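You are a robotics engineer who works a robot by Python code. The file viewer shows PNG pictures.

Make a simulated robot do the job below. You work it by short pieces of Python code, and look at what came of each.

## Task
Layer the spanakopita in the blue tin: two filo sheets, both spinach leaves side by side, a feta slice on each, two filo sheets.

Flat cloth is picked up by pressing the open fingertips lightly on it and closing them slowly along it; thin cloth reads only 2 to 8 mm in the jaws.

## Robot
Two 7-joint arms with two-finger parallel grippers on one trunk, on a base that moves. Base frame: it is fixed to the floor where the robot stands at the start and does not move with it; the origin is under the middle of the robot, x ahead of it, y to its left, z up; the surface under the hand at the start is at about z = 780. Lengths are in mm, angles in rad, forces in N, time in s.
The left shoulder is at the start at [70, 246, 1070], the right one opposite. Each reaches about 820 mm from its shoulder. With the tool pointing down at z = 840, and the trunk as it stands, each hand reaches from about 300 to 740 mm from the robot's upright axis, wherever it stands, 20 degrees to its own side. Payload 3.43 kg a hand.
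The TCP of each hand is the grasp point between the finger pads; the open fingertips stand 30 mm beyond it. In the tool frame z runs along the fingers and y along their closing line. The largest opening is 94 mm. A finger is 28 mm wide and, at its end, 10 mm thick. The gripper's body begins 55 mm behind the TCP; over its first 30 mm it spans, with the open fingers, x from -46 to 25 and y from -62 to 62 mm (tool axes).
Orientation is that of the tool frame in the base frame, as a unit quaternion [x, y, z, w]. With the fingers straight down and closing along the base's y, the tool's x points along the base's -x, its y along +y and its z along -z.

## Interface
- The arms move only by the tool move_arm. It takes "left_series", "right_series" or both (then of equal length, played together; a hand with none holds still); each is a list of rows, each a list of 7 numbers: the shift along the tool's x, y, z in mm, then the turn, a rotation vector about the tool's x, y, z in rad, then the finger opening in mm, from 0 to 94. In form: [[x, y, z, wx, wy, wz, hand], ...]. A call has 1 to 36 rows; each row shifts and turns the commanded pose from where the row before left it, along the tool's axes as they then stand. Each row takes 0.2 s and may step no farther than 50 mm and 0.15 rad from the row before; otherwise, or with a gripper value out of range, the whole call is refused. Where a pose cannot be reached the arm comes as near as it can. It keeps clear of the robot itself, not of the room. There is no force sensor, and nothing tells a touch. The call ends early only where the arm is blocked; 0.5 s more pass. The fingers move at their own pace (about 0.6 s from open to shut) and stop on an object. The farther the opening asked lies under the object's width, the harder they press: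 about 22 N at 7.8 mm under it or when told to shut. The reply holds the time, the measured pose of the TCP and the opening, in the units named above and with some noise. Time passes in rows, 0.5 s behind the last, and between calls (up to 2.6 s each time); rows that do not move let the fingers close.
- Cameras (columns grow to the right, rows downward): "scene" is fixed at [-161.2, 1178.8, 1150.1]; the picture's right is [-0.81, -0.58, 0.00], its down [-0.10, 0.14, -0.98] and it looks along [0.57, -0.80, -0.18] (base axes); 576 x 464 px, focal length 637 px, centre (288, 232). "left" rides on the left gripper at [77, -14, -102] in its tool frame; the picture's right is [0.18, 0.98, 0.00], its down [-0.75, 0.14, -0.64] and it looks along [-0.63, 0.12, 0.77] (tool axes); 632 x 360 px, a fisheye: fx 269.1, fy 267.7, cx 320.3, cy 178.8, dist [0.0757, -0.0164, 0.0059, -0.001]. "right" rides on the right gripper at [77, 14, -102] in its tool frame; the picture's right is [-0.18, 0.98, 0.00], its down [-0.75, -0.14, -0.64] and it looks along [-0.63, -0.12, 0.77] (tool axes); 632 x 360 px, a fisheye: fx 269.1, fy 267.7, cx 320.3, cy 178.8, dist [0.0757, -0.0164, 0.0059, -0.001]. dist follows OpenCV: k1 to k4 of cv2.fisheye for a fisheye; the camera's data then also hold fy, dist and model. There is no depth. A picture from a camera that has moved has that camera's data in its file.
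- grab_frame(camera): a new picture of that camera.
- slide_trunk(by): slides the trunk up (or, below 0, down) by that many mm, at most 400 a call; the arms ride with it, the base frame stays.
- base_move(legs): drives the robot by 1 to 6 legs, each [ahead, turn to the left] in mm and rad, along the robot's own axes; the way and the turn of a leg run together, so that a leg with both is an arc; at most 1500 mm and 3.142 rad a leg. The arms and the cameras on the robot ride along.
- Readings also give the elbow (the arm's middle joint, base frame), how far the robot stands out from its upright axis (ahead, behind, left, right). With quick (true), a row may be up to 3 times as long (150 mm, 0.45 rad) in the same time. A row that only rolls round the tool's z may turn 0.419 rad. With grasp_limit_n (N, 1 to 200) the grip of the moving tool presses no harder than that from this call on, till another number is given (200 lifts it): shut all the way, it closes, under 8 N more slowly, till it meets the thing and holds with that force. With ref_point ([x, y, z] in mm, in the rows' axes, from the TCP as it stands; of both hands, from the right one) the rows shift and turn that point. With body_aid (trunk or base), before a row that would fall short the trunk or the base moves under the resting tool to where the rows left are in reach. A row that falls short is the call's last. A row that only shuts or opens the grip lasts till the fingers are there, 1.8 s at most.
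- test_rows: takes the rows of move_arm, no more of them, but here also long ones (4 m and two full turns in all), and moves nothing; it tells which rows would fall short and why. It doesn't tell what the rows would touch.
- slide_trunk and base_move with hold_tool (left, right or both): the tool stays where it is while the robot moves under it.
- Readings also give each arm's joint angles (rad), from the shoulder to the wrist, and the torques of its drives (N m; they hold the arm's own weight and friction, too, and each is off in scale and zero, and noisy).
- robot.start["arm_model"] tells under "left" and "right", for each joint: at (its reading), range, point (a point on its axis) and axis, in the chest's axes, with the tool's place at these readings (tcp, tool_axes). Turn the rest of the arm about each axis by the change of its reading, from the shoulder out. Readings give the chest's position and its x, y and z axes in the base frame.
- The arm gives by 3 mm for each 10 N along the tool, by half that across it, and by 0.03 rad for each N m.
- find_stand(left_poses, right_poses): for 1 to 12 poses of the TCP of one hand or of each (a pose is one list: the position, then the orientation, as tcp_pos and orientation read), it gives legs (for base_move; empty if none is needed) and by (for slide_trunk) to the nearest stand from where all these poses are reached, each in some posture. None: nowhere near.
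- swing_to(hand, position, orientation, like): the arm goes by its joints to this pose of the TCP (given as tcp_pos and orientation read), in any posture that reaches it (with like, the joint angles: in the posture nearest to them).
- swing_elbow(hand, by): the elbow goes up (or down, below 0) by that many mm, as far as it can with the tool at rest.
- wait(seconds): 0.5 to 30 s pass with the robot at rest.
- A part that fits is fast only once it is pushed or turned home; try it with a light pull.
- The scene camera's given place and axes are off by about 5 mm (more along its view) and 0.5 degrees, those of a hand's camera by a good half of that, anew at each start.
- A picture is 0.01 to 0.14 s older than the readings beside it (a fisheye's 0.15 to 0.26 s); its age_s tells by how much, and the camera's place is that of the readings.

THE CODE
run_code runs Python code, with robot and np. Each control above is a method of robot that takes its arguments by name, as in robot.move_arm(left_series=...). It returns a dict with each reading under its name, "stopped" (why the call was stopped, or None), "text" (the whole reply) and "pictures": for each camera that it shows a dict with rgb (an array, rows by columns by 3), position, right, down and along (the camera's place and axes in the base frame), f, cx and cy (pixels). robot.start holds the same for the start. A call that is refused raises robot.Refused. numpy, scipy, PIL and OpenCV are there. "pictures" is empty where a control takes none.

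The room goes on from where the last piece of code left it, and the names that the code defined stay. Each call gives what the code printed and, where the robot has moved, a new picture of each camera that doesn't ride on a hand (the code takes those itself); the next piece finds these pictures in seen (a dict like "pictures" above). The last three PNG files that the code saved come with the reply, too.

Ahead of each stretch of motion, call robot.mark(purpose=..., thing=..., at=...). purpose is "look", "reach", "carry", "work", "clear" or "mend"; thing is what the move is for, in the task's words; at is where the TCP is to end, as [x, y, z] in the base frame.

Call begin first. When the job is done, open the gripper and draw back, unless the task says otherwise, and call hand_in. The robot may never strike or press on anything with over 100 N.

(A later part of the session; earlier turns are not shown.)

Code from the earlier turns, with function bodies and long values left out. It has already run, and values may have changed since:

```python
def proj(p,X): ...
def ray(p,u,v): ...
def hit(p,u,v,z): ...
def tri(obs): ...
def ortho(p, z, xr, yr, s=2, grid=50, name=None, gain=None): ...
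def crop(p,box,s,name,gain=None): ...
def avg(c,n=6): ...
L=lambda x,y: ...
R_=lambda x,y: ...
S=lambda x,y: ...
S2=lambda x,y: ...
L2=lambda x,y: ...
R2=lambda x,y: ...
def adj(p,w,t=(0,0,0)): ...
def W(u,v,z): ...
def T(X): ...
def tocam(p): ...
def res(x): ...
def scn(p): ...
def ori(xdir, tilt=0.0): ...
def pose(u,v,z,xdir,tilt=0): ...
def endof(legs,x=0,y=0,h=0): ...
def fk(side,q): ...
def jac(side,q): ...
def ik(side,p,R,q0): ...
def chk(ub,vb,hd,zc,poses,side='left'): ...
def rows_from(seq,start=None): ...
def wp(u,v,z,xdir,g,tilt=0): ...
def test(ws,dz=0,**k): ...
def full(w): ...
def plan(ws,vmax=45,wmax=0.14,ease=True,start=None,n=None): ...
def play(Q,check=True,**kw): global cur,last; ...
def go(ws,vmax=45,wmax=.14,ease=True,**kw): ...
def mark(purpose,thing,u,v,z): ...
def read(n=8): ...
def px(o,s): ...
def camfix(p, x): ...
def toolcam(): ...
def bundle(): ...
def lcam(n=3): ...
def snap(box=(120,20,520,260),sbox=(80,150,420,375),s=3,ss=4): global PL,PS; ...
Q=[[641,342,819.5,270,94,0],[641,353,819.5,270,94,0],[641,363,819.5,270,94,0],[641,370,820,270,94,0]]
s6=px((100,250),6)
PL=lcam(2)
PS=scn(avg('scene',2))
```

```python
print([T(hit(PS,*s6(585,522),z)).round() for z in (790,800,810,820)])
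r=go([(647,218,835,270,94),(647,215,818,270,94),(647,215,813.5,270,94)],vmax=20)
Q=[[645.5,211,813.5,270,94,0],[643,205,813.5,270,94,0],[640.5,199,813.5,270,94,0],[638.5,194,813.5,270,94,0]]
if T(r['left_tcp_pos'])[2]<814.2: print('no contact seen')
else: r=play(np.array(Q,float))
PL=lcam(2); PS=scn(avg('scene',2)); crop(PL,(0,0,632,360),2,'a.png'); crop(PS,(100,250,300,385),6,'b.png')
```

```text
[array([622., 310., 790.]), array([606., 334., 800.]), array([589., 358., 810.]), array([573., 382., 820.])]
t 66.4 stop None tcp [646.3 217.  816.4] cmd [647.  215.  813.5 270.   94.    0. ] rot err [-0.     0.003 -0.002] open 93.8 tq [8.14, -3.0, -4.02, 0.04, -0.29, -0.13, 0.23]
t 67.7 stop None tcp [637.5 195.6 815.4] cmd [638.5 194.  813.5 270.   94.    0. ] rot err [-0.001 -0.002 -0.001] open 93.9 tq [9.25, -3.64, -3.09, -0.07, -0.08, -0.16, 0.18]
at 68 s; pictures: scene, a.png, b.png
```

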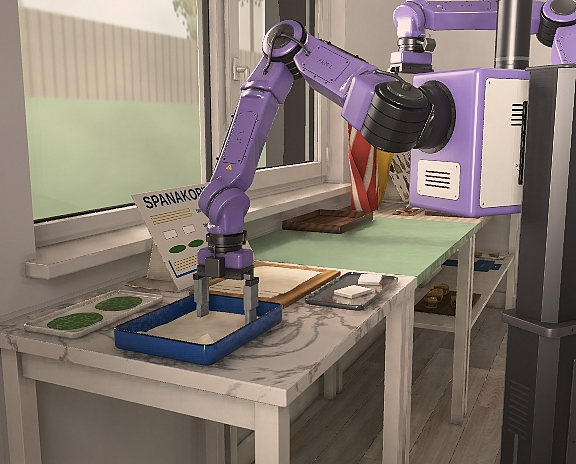

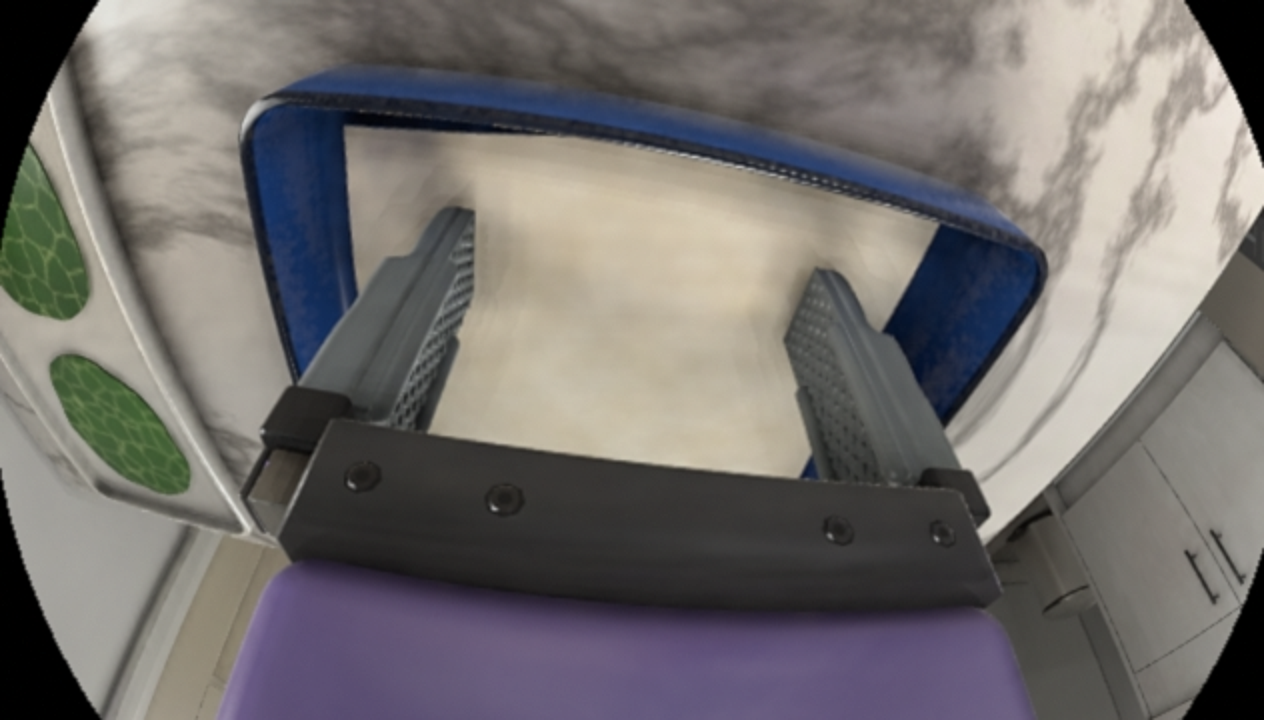

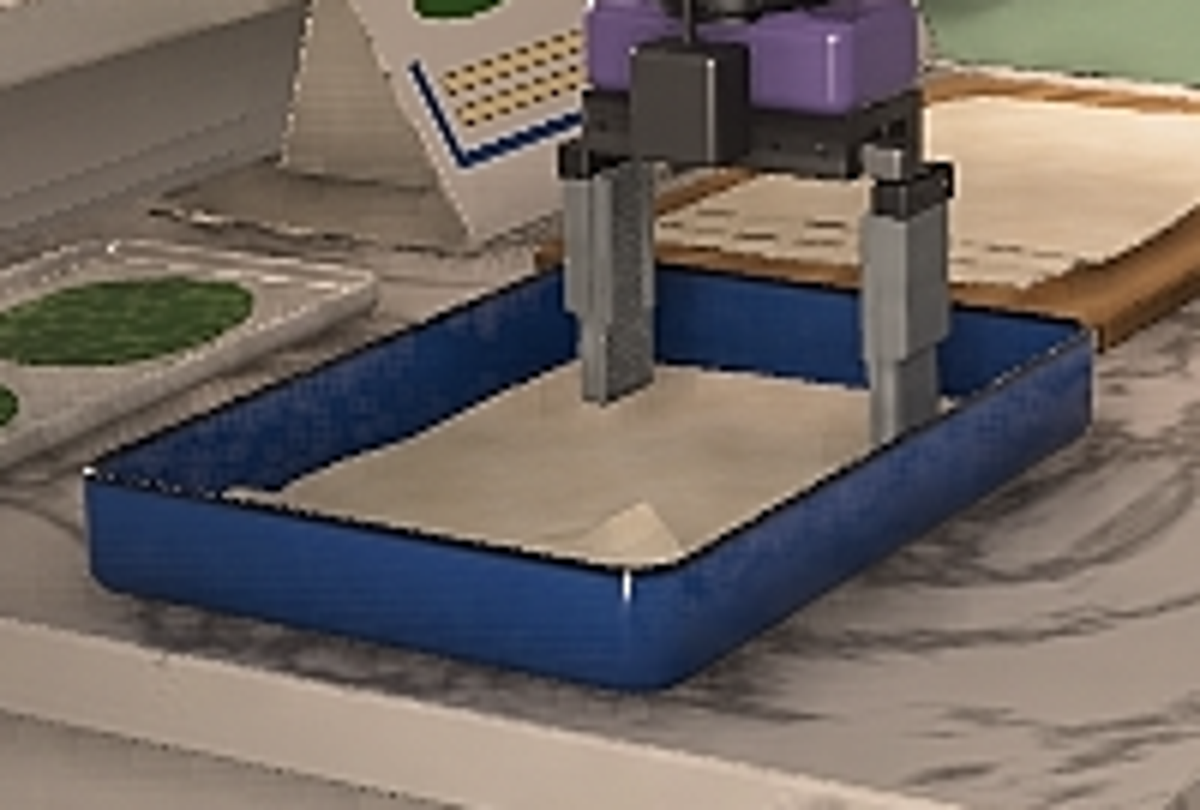

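```python
mark('mend','raised corner of the first filo sheet',630,300,880)
r=go([(638,198,840,270,94),(634,250,875,270,94),(630,300,880,270,94)],vmax=30)
PL=lcam(2); PS=scn(avg('scene',3)); crop(PL,(0,0,632,360),2,'a.png'); crop(PS,(100,280,300,385),7,'b.png')
ortho(tocam(PL),786,(530,750),(230,430),5,name='c.png',grid=20,gain=(20,230))
```

```text
t 69.7 stop None tcp [629.3 300.9 881.3] cmd [630. 300. 880. 270.  94.   0.] rot err [ 0.003  0.003 -0.002] open 93.9 tq [6.95, -6.21, -5.55, -1.86, -0.08, 0.12, 0.17]
at 70 s; pictures: scene, a.png, b.png, c.png
```

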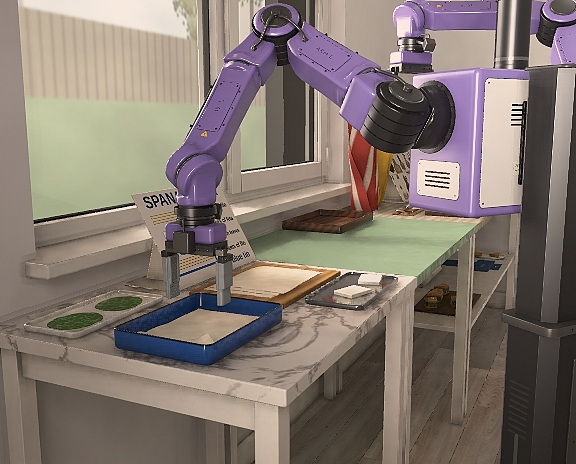

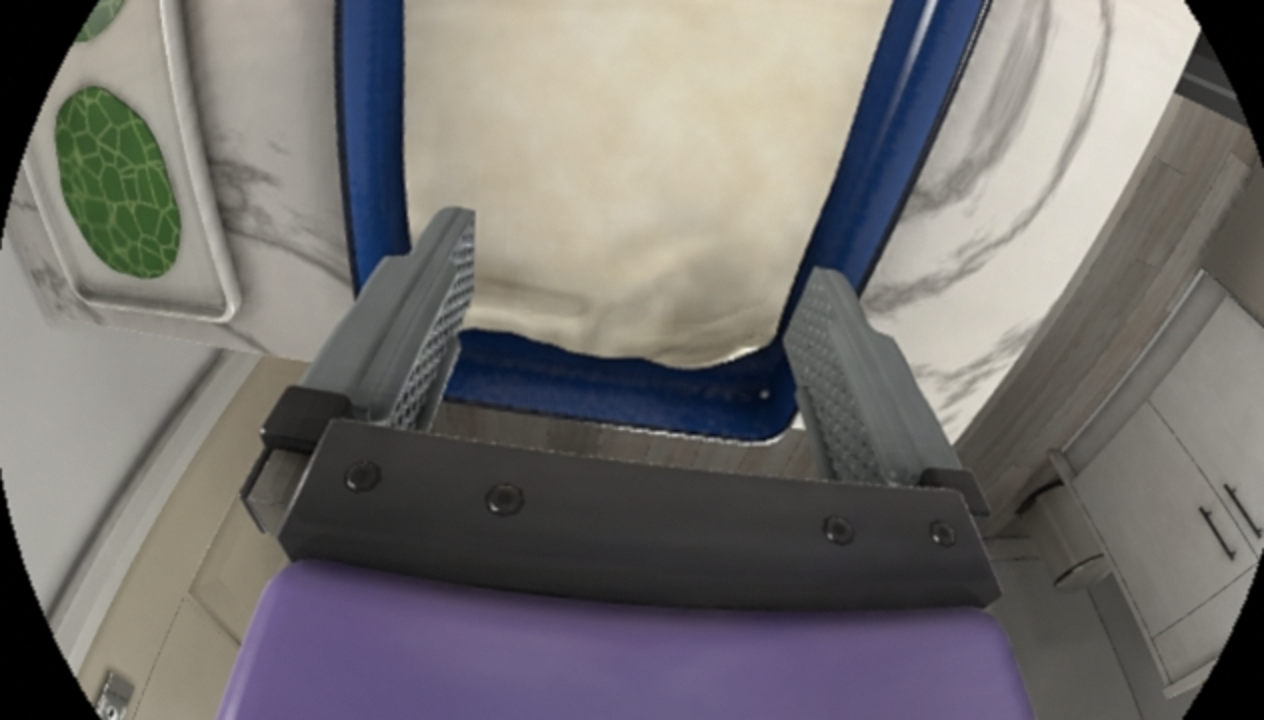

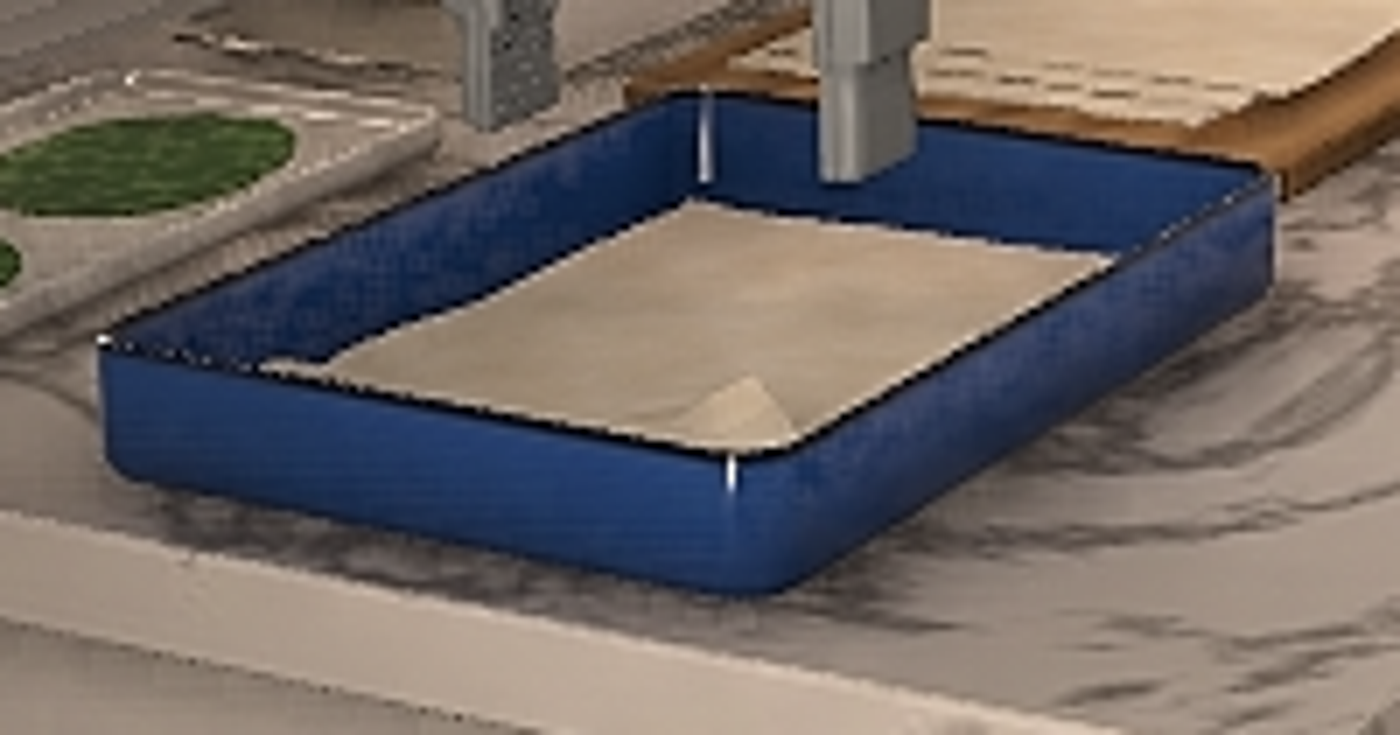

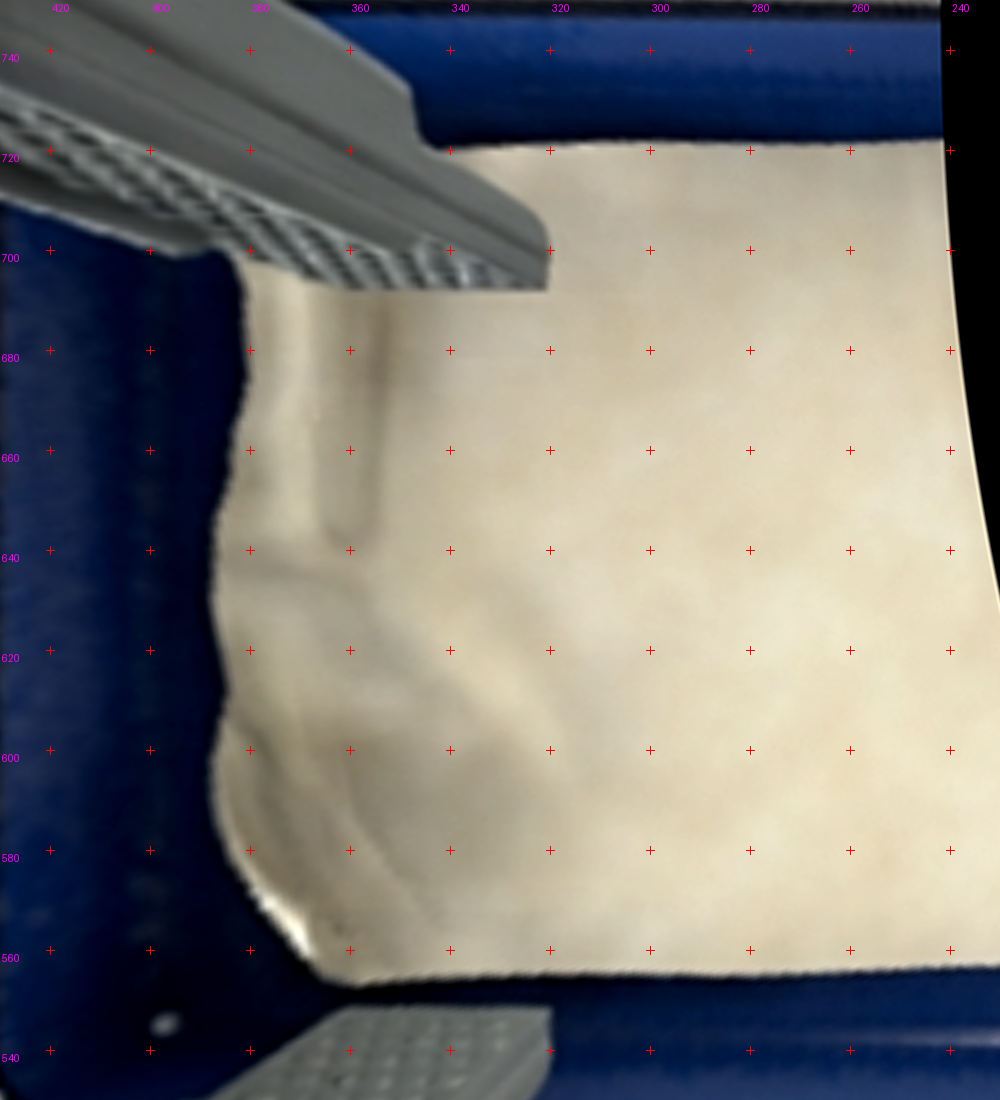

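```python
s7=px((100,280),7)
for z in (795,800,805,810,815): 
    X=hit(PS,*s7(752,377),z); print(T(X).round(),(proj(PL,X)*2+1).round())
crop(PL,(310,120,420,210),10,'a.png',gain=(60,230))
```

```text
[608. 301. 795.] [694. 208.]
[600. 314. 800.] [708. 247.]
[592. 326. 805.] [721. 284.]
[583. 338. 810.] [734. 319.]
[575. 351. 815.] [746. 354.]
at 70 s; pictures: a.png
```

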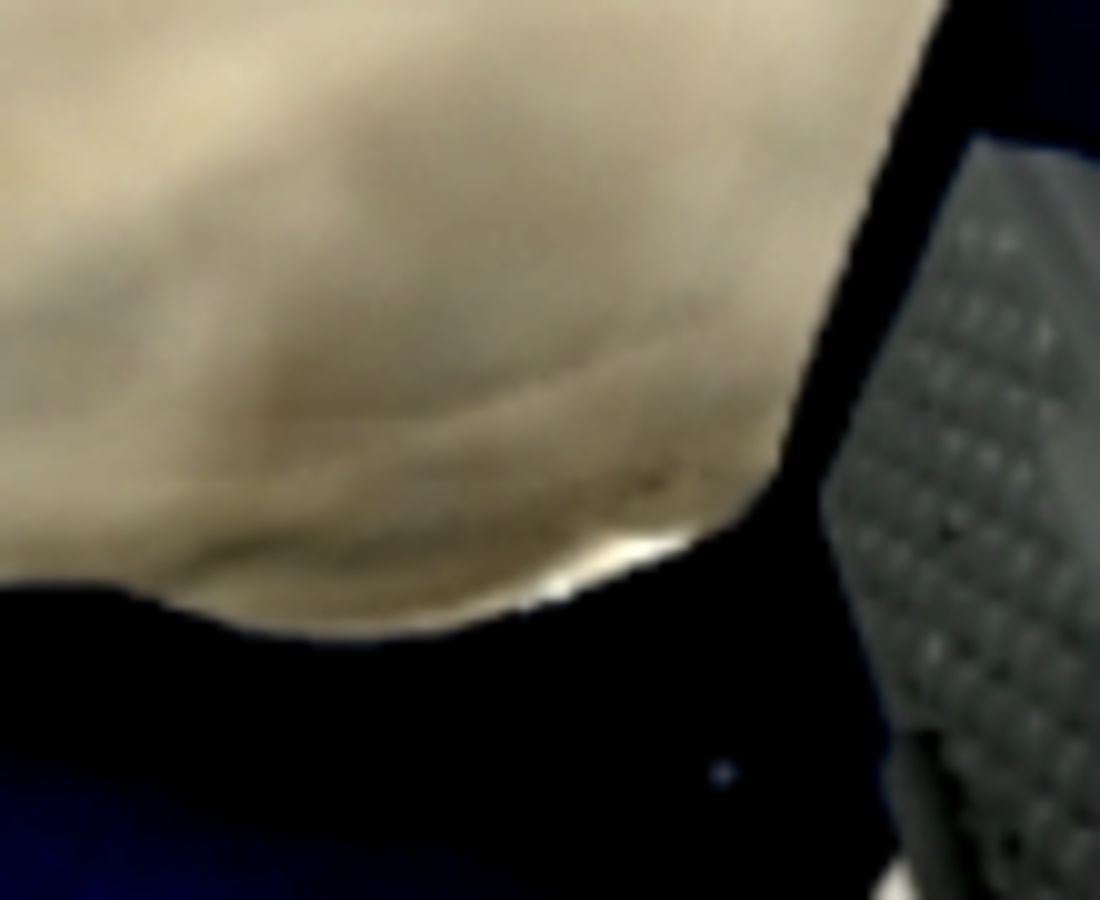

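```python
mark('mend','raised corner of the first filo sheet',623,370,814)
r=go([(632,322,836,270,94),(628,345,826,270,94),(624,365,817.5,270,94),(623,369,814,270,94)],vmax=13)
mark('clear','first filo sheet',635,310,885)
r=go([(624,366,842,270,94),(640,300,888,270,94)],vmax=30)
PL=lcam(2); PS=scn(avg('scene',3)); crop(PL,(0,0,632,360),2,'a.png'); crop(PS,(100,280,300,385),7,'b.png')
```

```text
t 72.2 stop None tcp [620.3 369.2 814.7] cmd [623. 369. 814. 270.  94.   0.] rot err [ 0.003  0.003 -0.002] open 93.9 tq [4.31, -4.76, -6.11, -1.36, -0.2, 0.2, 0.17]
t 73.7 stop None tcp [638.5 300.6 888.6] cmd [640. 300. 888. 270.  94.   0.] rot err [ 0.001  0.002 -0.002] open 93.9 tq [8.12, -5.37, -5.98, -2.56, -0.14, -0.1, 0.22]
at 74 s; pictures: scene, a.png, b.png
```

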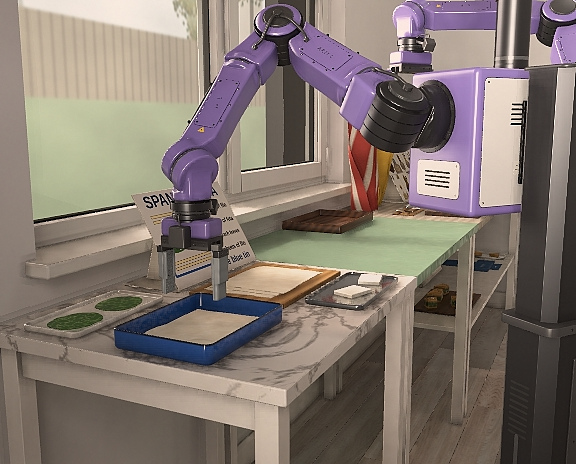

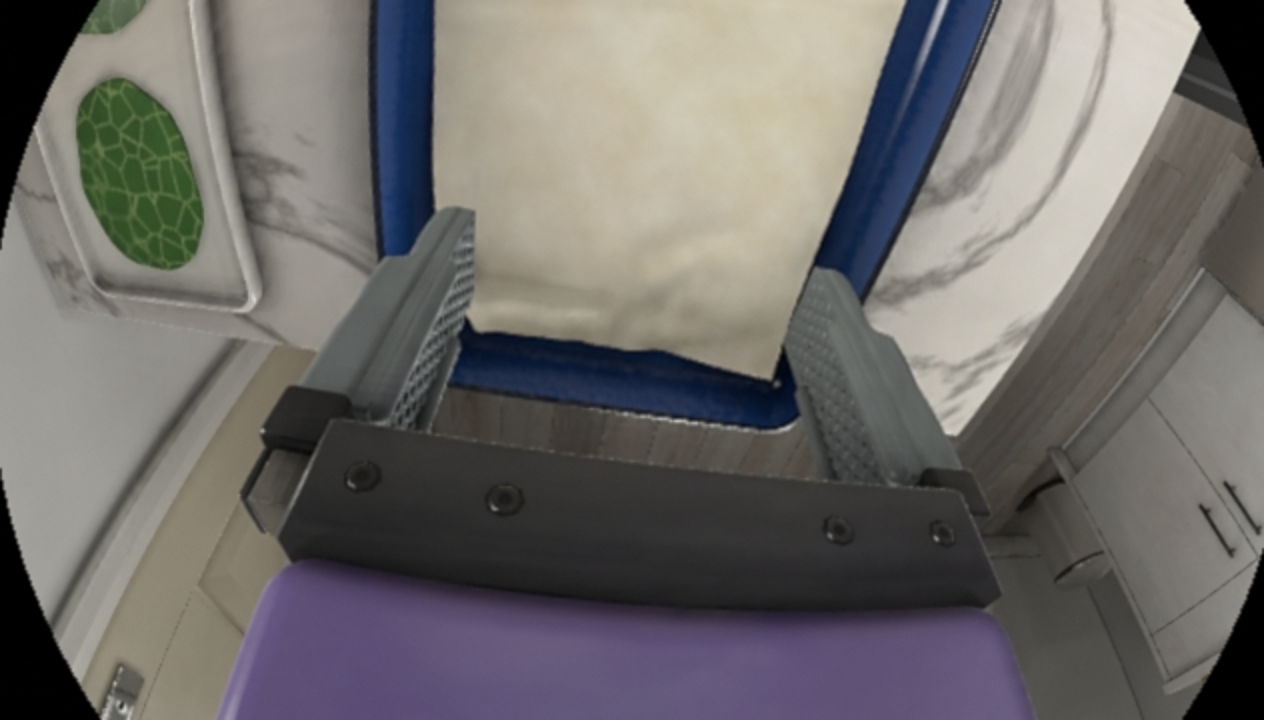

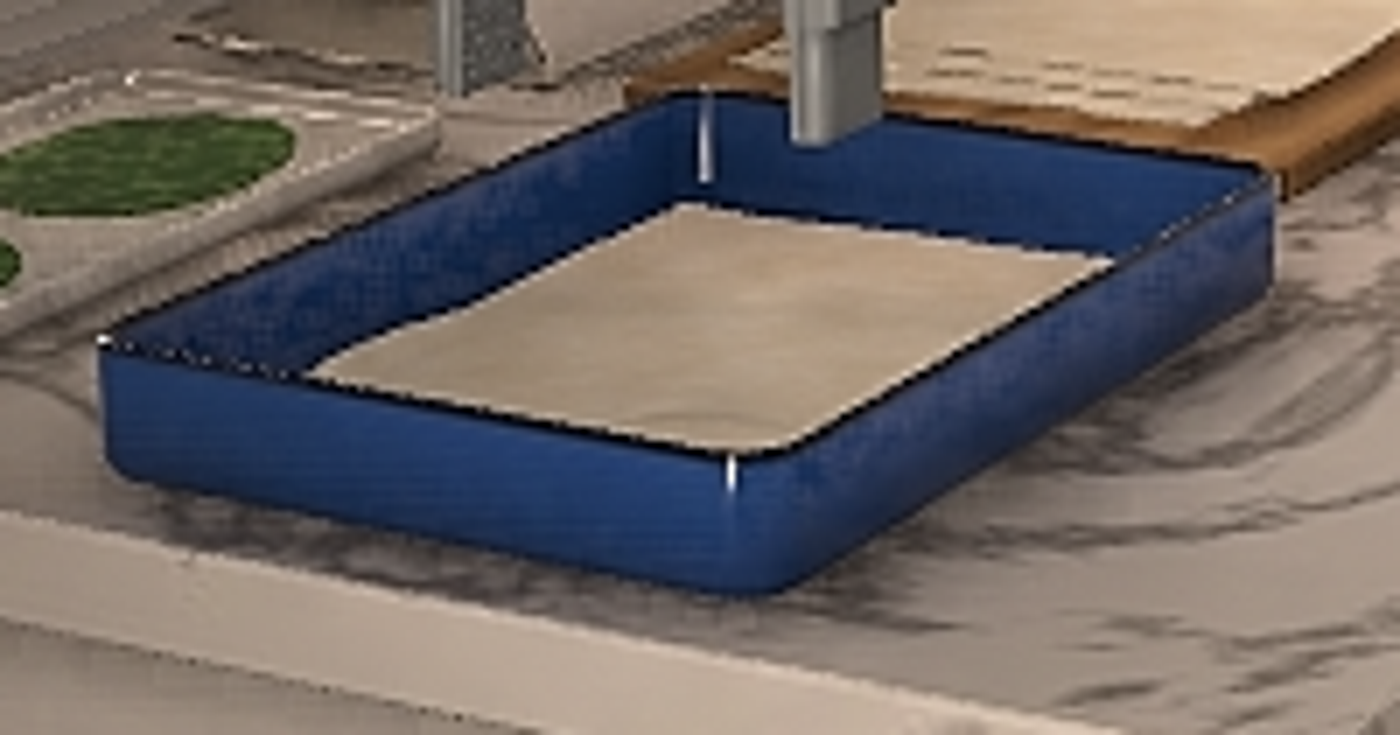

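```python
mark('reach','second filo sheet',686,-205,822)
r=go([(665,60,895,270,94),(684,-170,880,270,94),(686,-205,855,270,94)],vmax=45)
PL=lcam(3); crop(PL,(0,0,632,360),2,'a.png')
ortho(tocam(PL),795,(570,810),(-260,-120),5,name='c.png',grid=20,gain=(60,255))
```

```text
t 76.9 stop None tcp [ 684.4 -204.7  855.2] cmd [ 686. -205.  855.  270.   94.    0.] rot err [-0.001 -0.004 -0.001] open 93.9 tq [15.41, 2.06, -1.8, -4.55, -0.17, 0.08, 0.17]
at 77 s; pictures: scene, a.png, c.png
```

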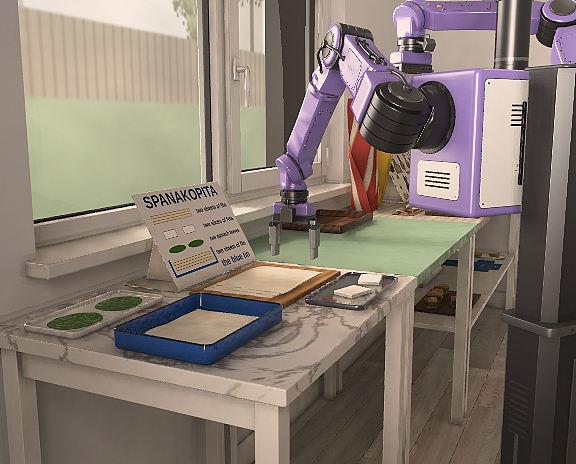

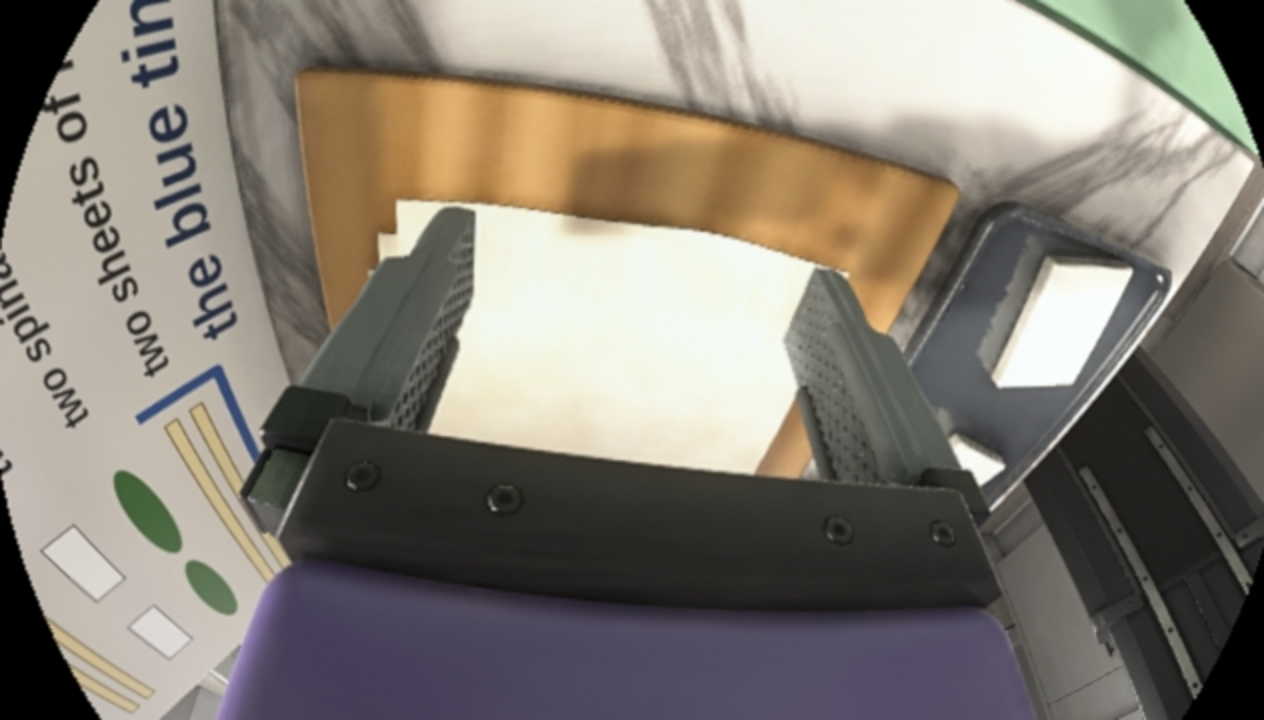

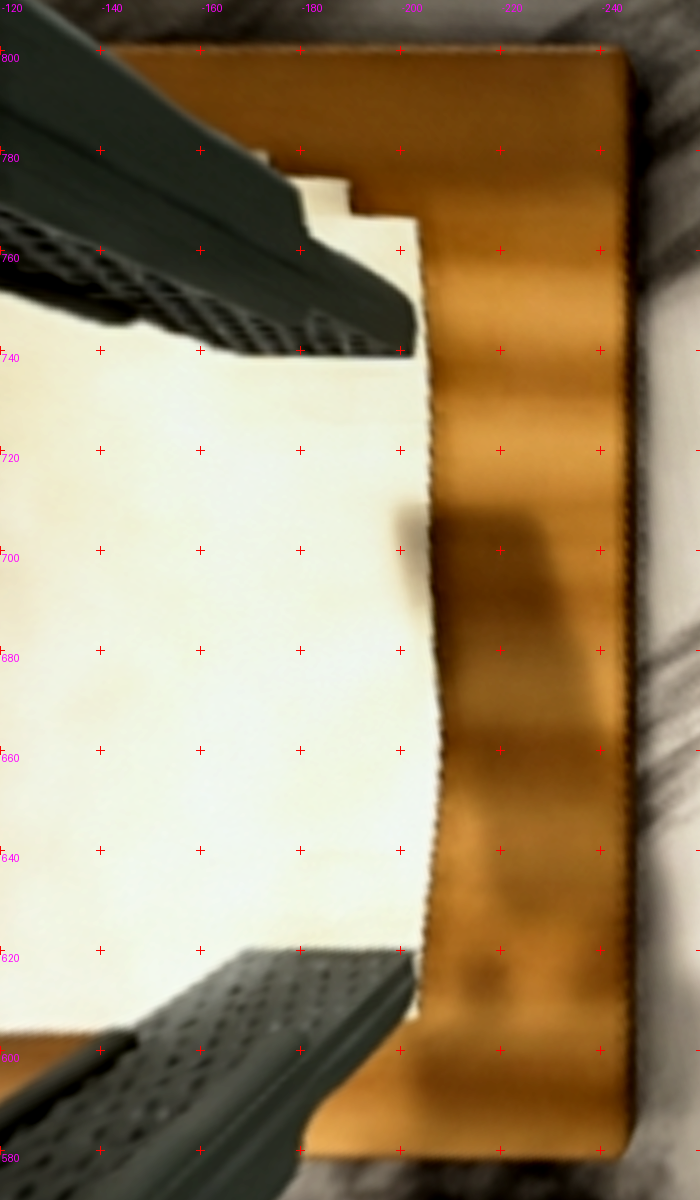

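```python
mark('work','pinch the second filo sheet',687,-206.5,822)
Q=[[687,-206.5,z,270,94,0] for z in (843,831,825,822.3)]+[[687,-206.5,822.3,270,g,0] for g in (94,87,79,71,63,55,47,39,31,23,15,8,0,0)]
r=play(np.array(Q,float))
PL=lcam(1); PS=scn(avg('scene',1)); crop(PL,(120,20,520,260),3,'a.png'); crop(PS,(180,200,420,325),5,'b.png')
```

```text
t 83.0 stop None tcp [ 685.7 -206.7  824.6] cmd [ 687.  -206.5  822.3  270.     0.     0. ] rot err [ 0.003 -0.003  0.004] open 7.3 tq [14.71, 0.97, -1.94, -4.26, -0.07, 0.08, 0.22]
at 83 s; pictures: scene, a.png, b.png
```

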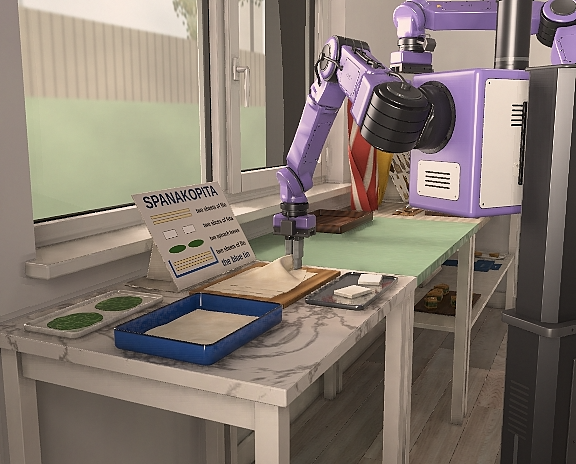

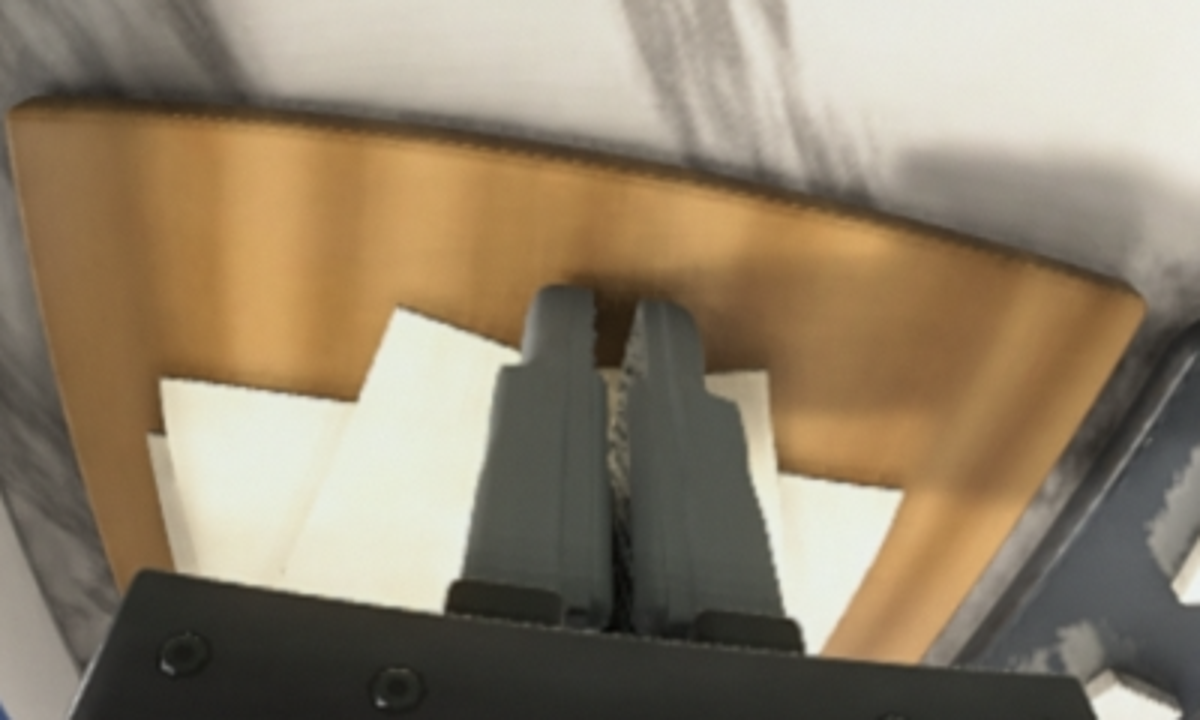

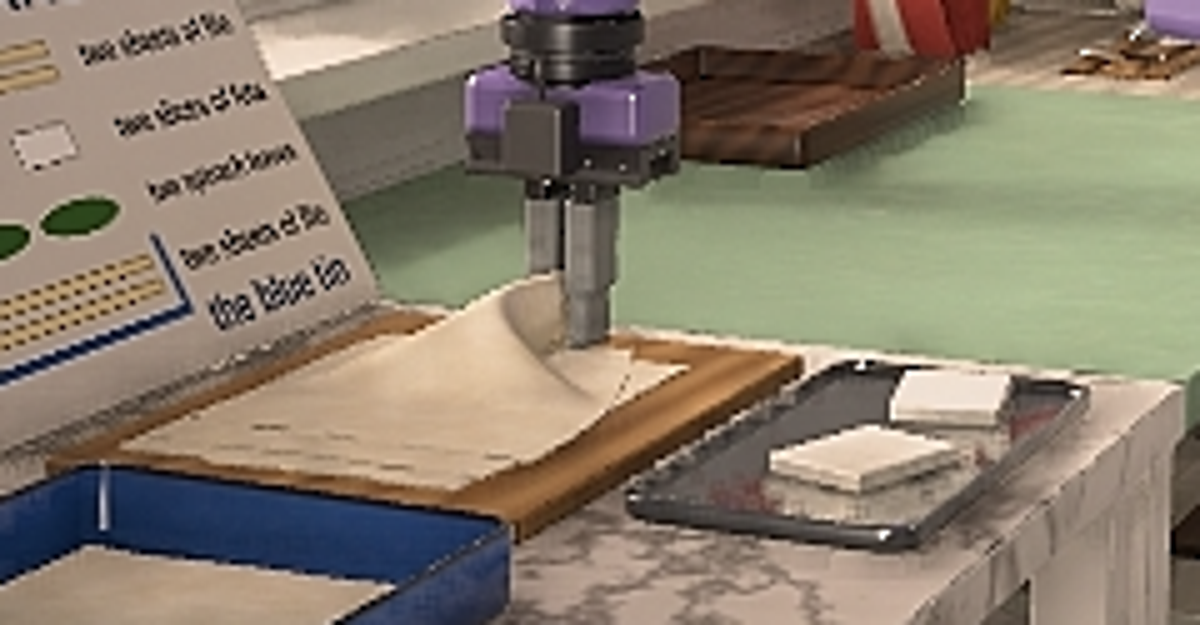

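```python
mark('carry','second filo sheet',638,165,818)
r=go([(687,-199,860,270,0),(685,-145,950,270,0),(676,-50,1025,270,0),(655,80,1048,270,0),(642,200,1048,270,0)],vmax=30)
PL=lcam(1); PS=scn(avg('scene',1)); crop(PL,(0,0,632,360),2,'a.png'); crop(PS,(100,140,340,385),5,'b.png')
```

```text
t 87.4 stop None tcp [ 642.   200.5 1049.5] cmd [ 642.  200. 1048.  270.    0.    0.] rot err [ 0.002 -0.001  0.005] open 7.0 tq [5.19, -5.52, -3.43, -5.75, -0.1, 0.11, 0.25]
at 88 s; pictures: scene, a.png, b.png
```

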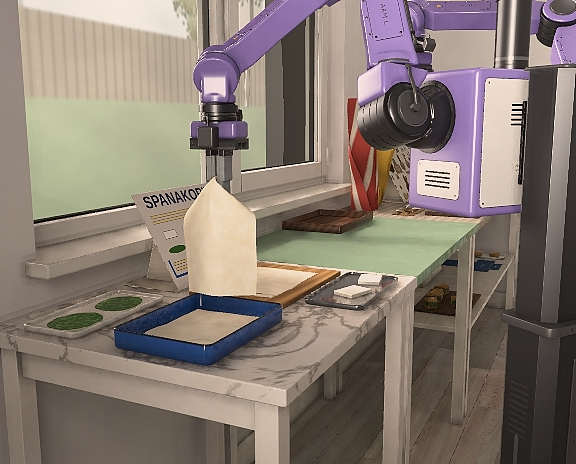

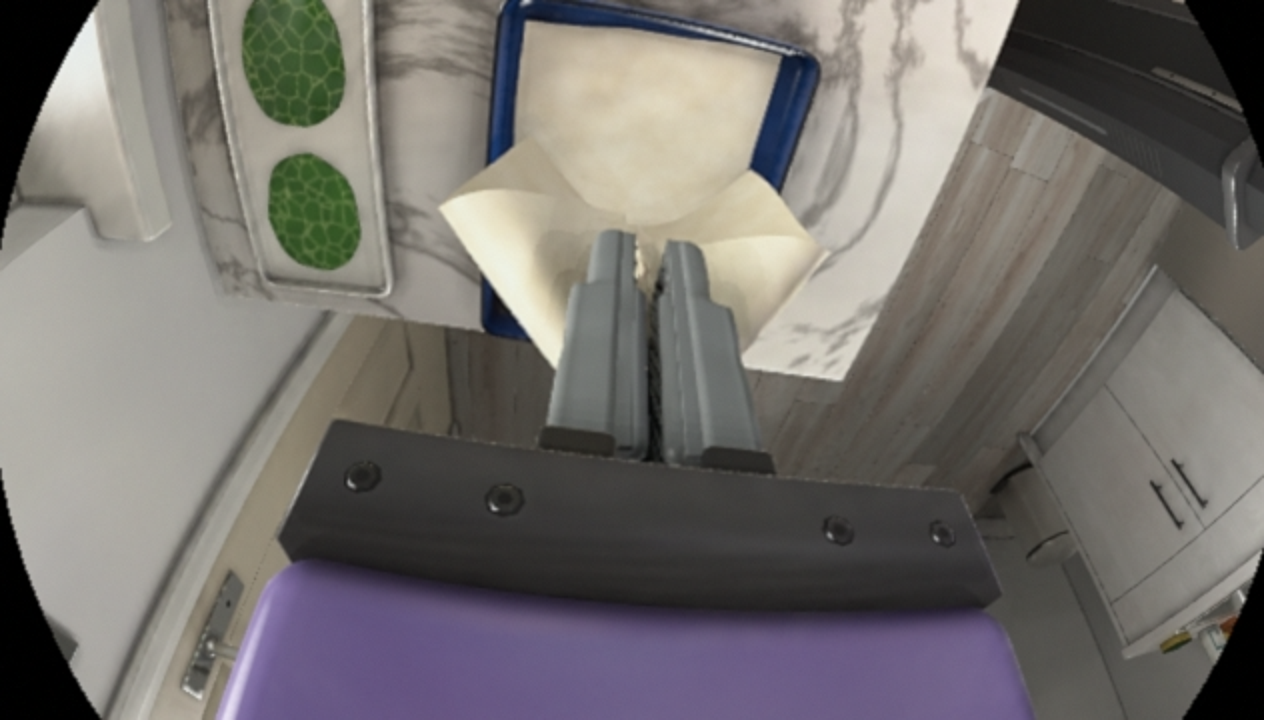

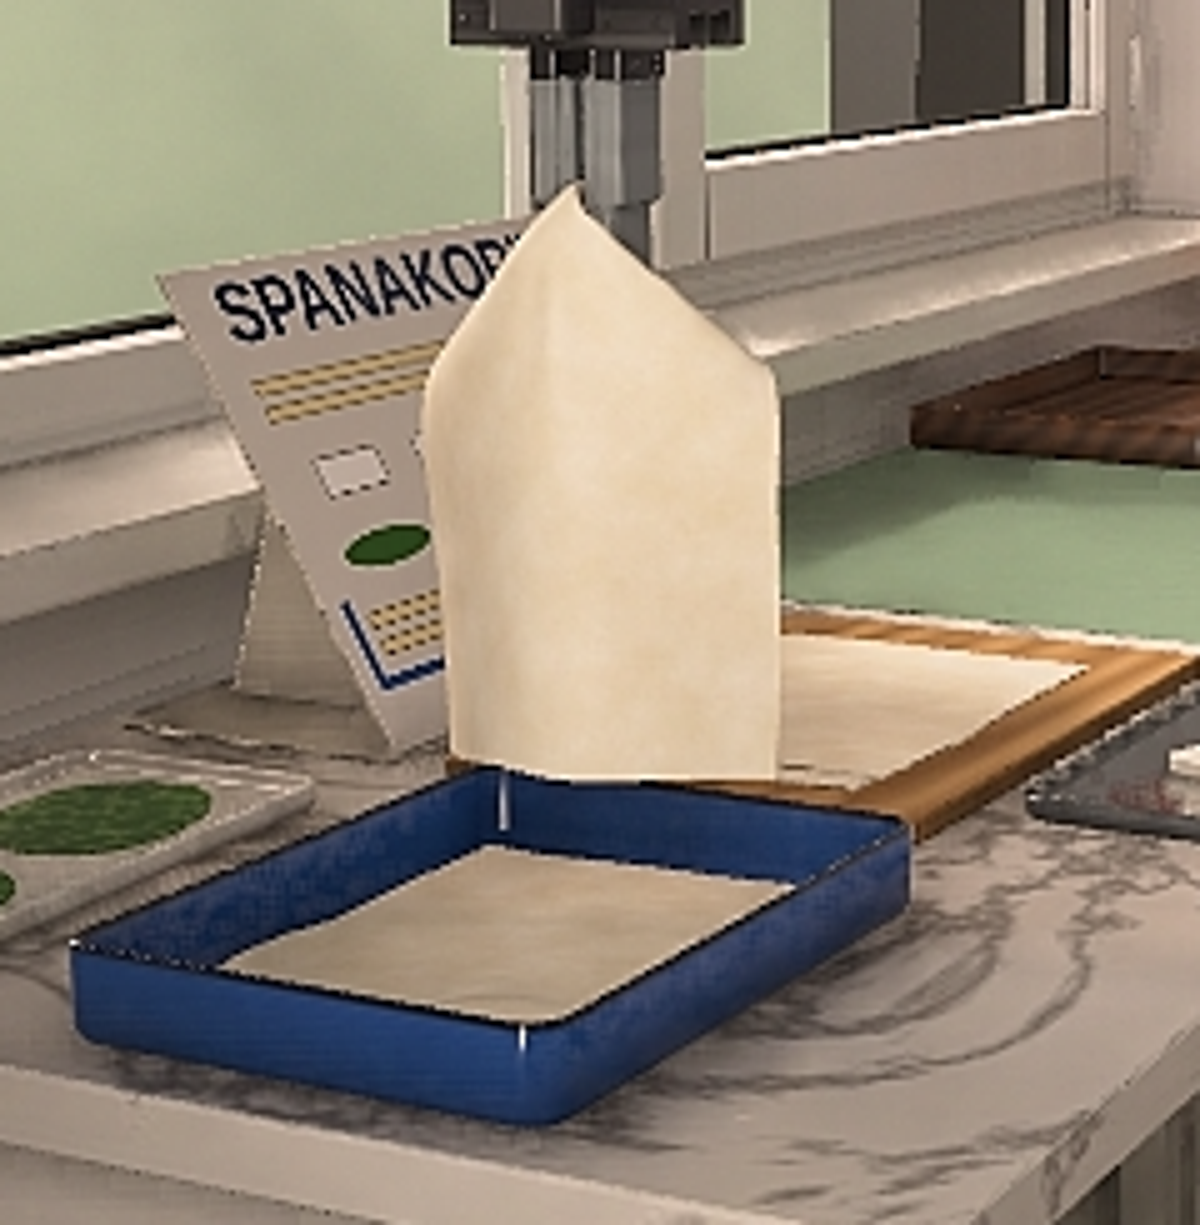

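```python
PL=lcam(1); PS=scn(avg('scene',1)); crop(PL,(205,55,425,200),6,'a.png',gain=(80,255)); crop(PS,(160,160,290,320),7,'b.png',gain=(60,255))
```

```text
at 90 s; pictures: a.png, b.png
```

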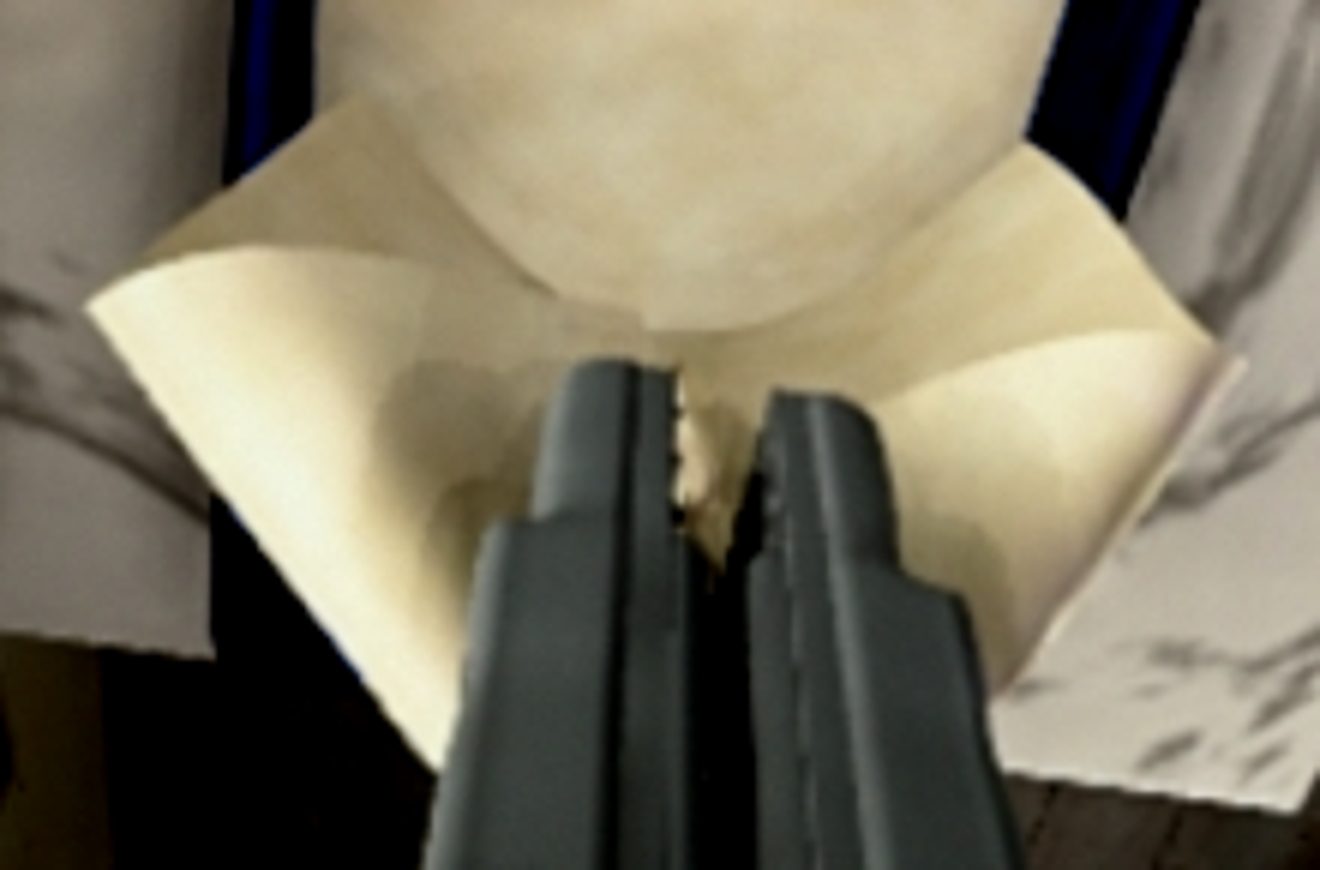

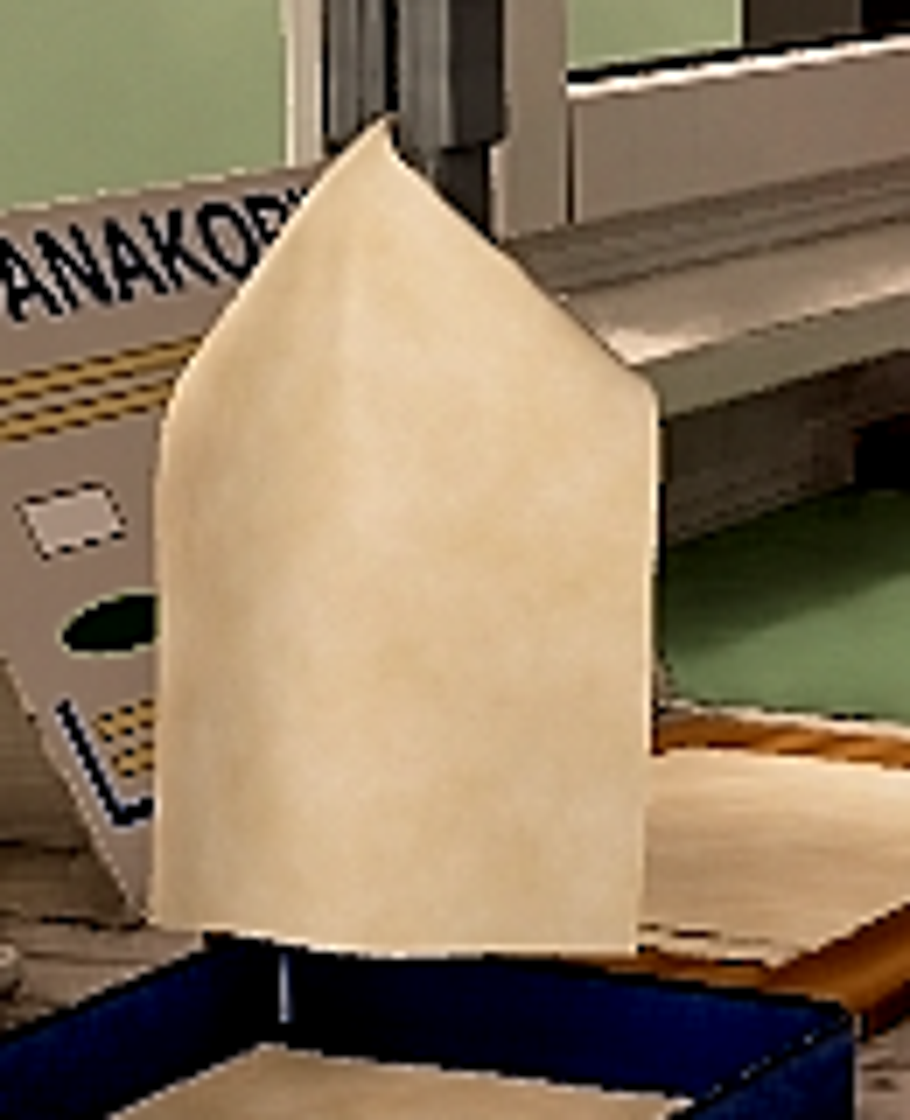

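```python
a6=px((205,55),6); b7=px((160,160),7)
for a,b in [((150,920),(360,95)),((637,950),(1030,140)),((400,955),(690,330))]:
    X,e=tri([(PS,*b7(*a)),(PL,*a6(*b))]); print(T(X).round(),e)
test([(638,395,1045,270,0,10),(638,392,1003,270,0,20),(638,285,983,270,0,32),(638,234,940,270,0,35),(638,201,883,270,0,35),(638,181,820,270,0,35)])
```

```text
[706. 230. 841.] [array([1.4, 0.4]), array([-2. ,  0.9])]
[572. 213. 844.] [array([-0.6,  0.1]), array([ 0.9, -0.3])]
[624. 259. 850.] [array([-5.3, -0.7]), array([ 7.2, -2.8])]
   every row is in reach
at 93 s; pictures: scene
```

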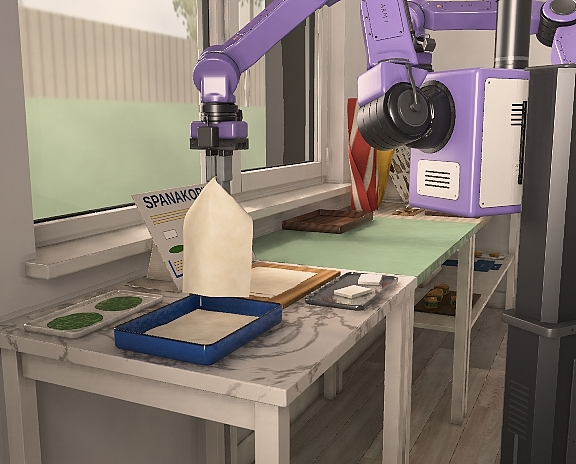

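```python
r=go([(641,300,1046,267,0,8),(641,385,1040,264,0,17),(641,394,1016,264,0,20),(640,345,1003,266,0,26),(639,285,980,268,0,32),(638,234,938,270,0,35),(638,201,883,270,0,35)],vmax=20,wmax=.1)
PL=lcam(1); PS=scn(avg('scene',1)); crop(PL,(0,0,632,360),2,'a.png'); crop(PS,(60,170,320,385),5,'b.png')
```

```text
t 99.2 stop None tcp [639.3 202.2 883.7] cmd [638. 201. 883. 270.   0.  35.] rot err [ 0.001 -0.006  0.005] open 7.3 tq [5.04, -8.74, -2.34, -2.35, 0.07, -0.35, 0.17]
at 99 s; pictures: scene, a.png, b.png
```

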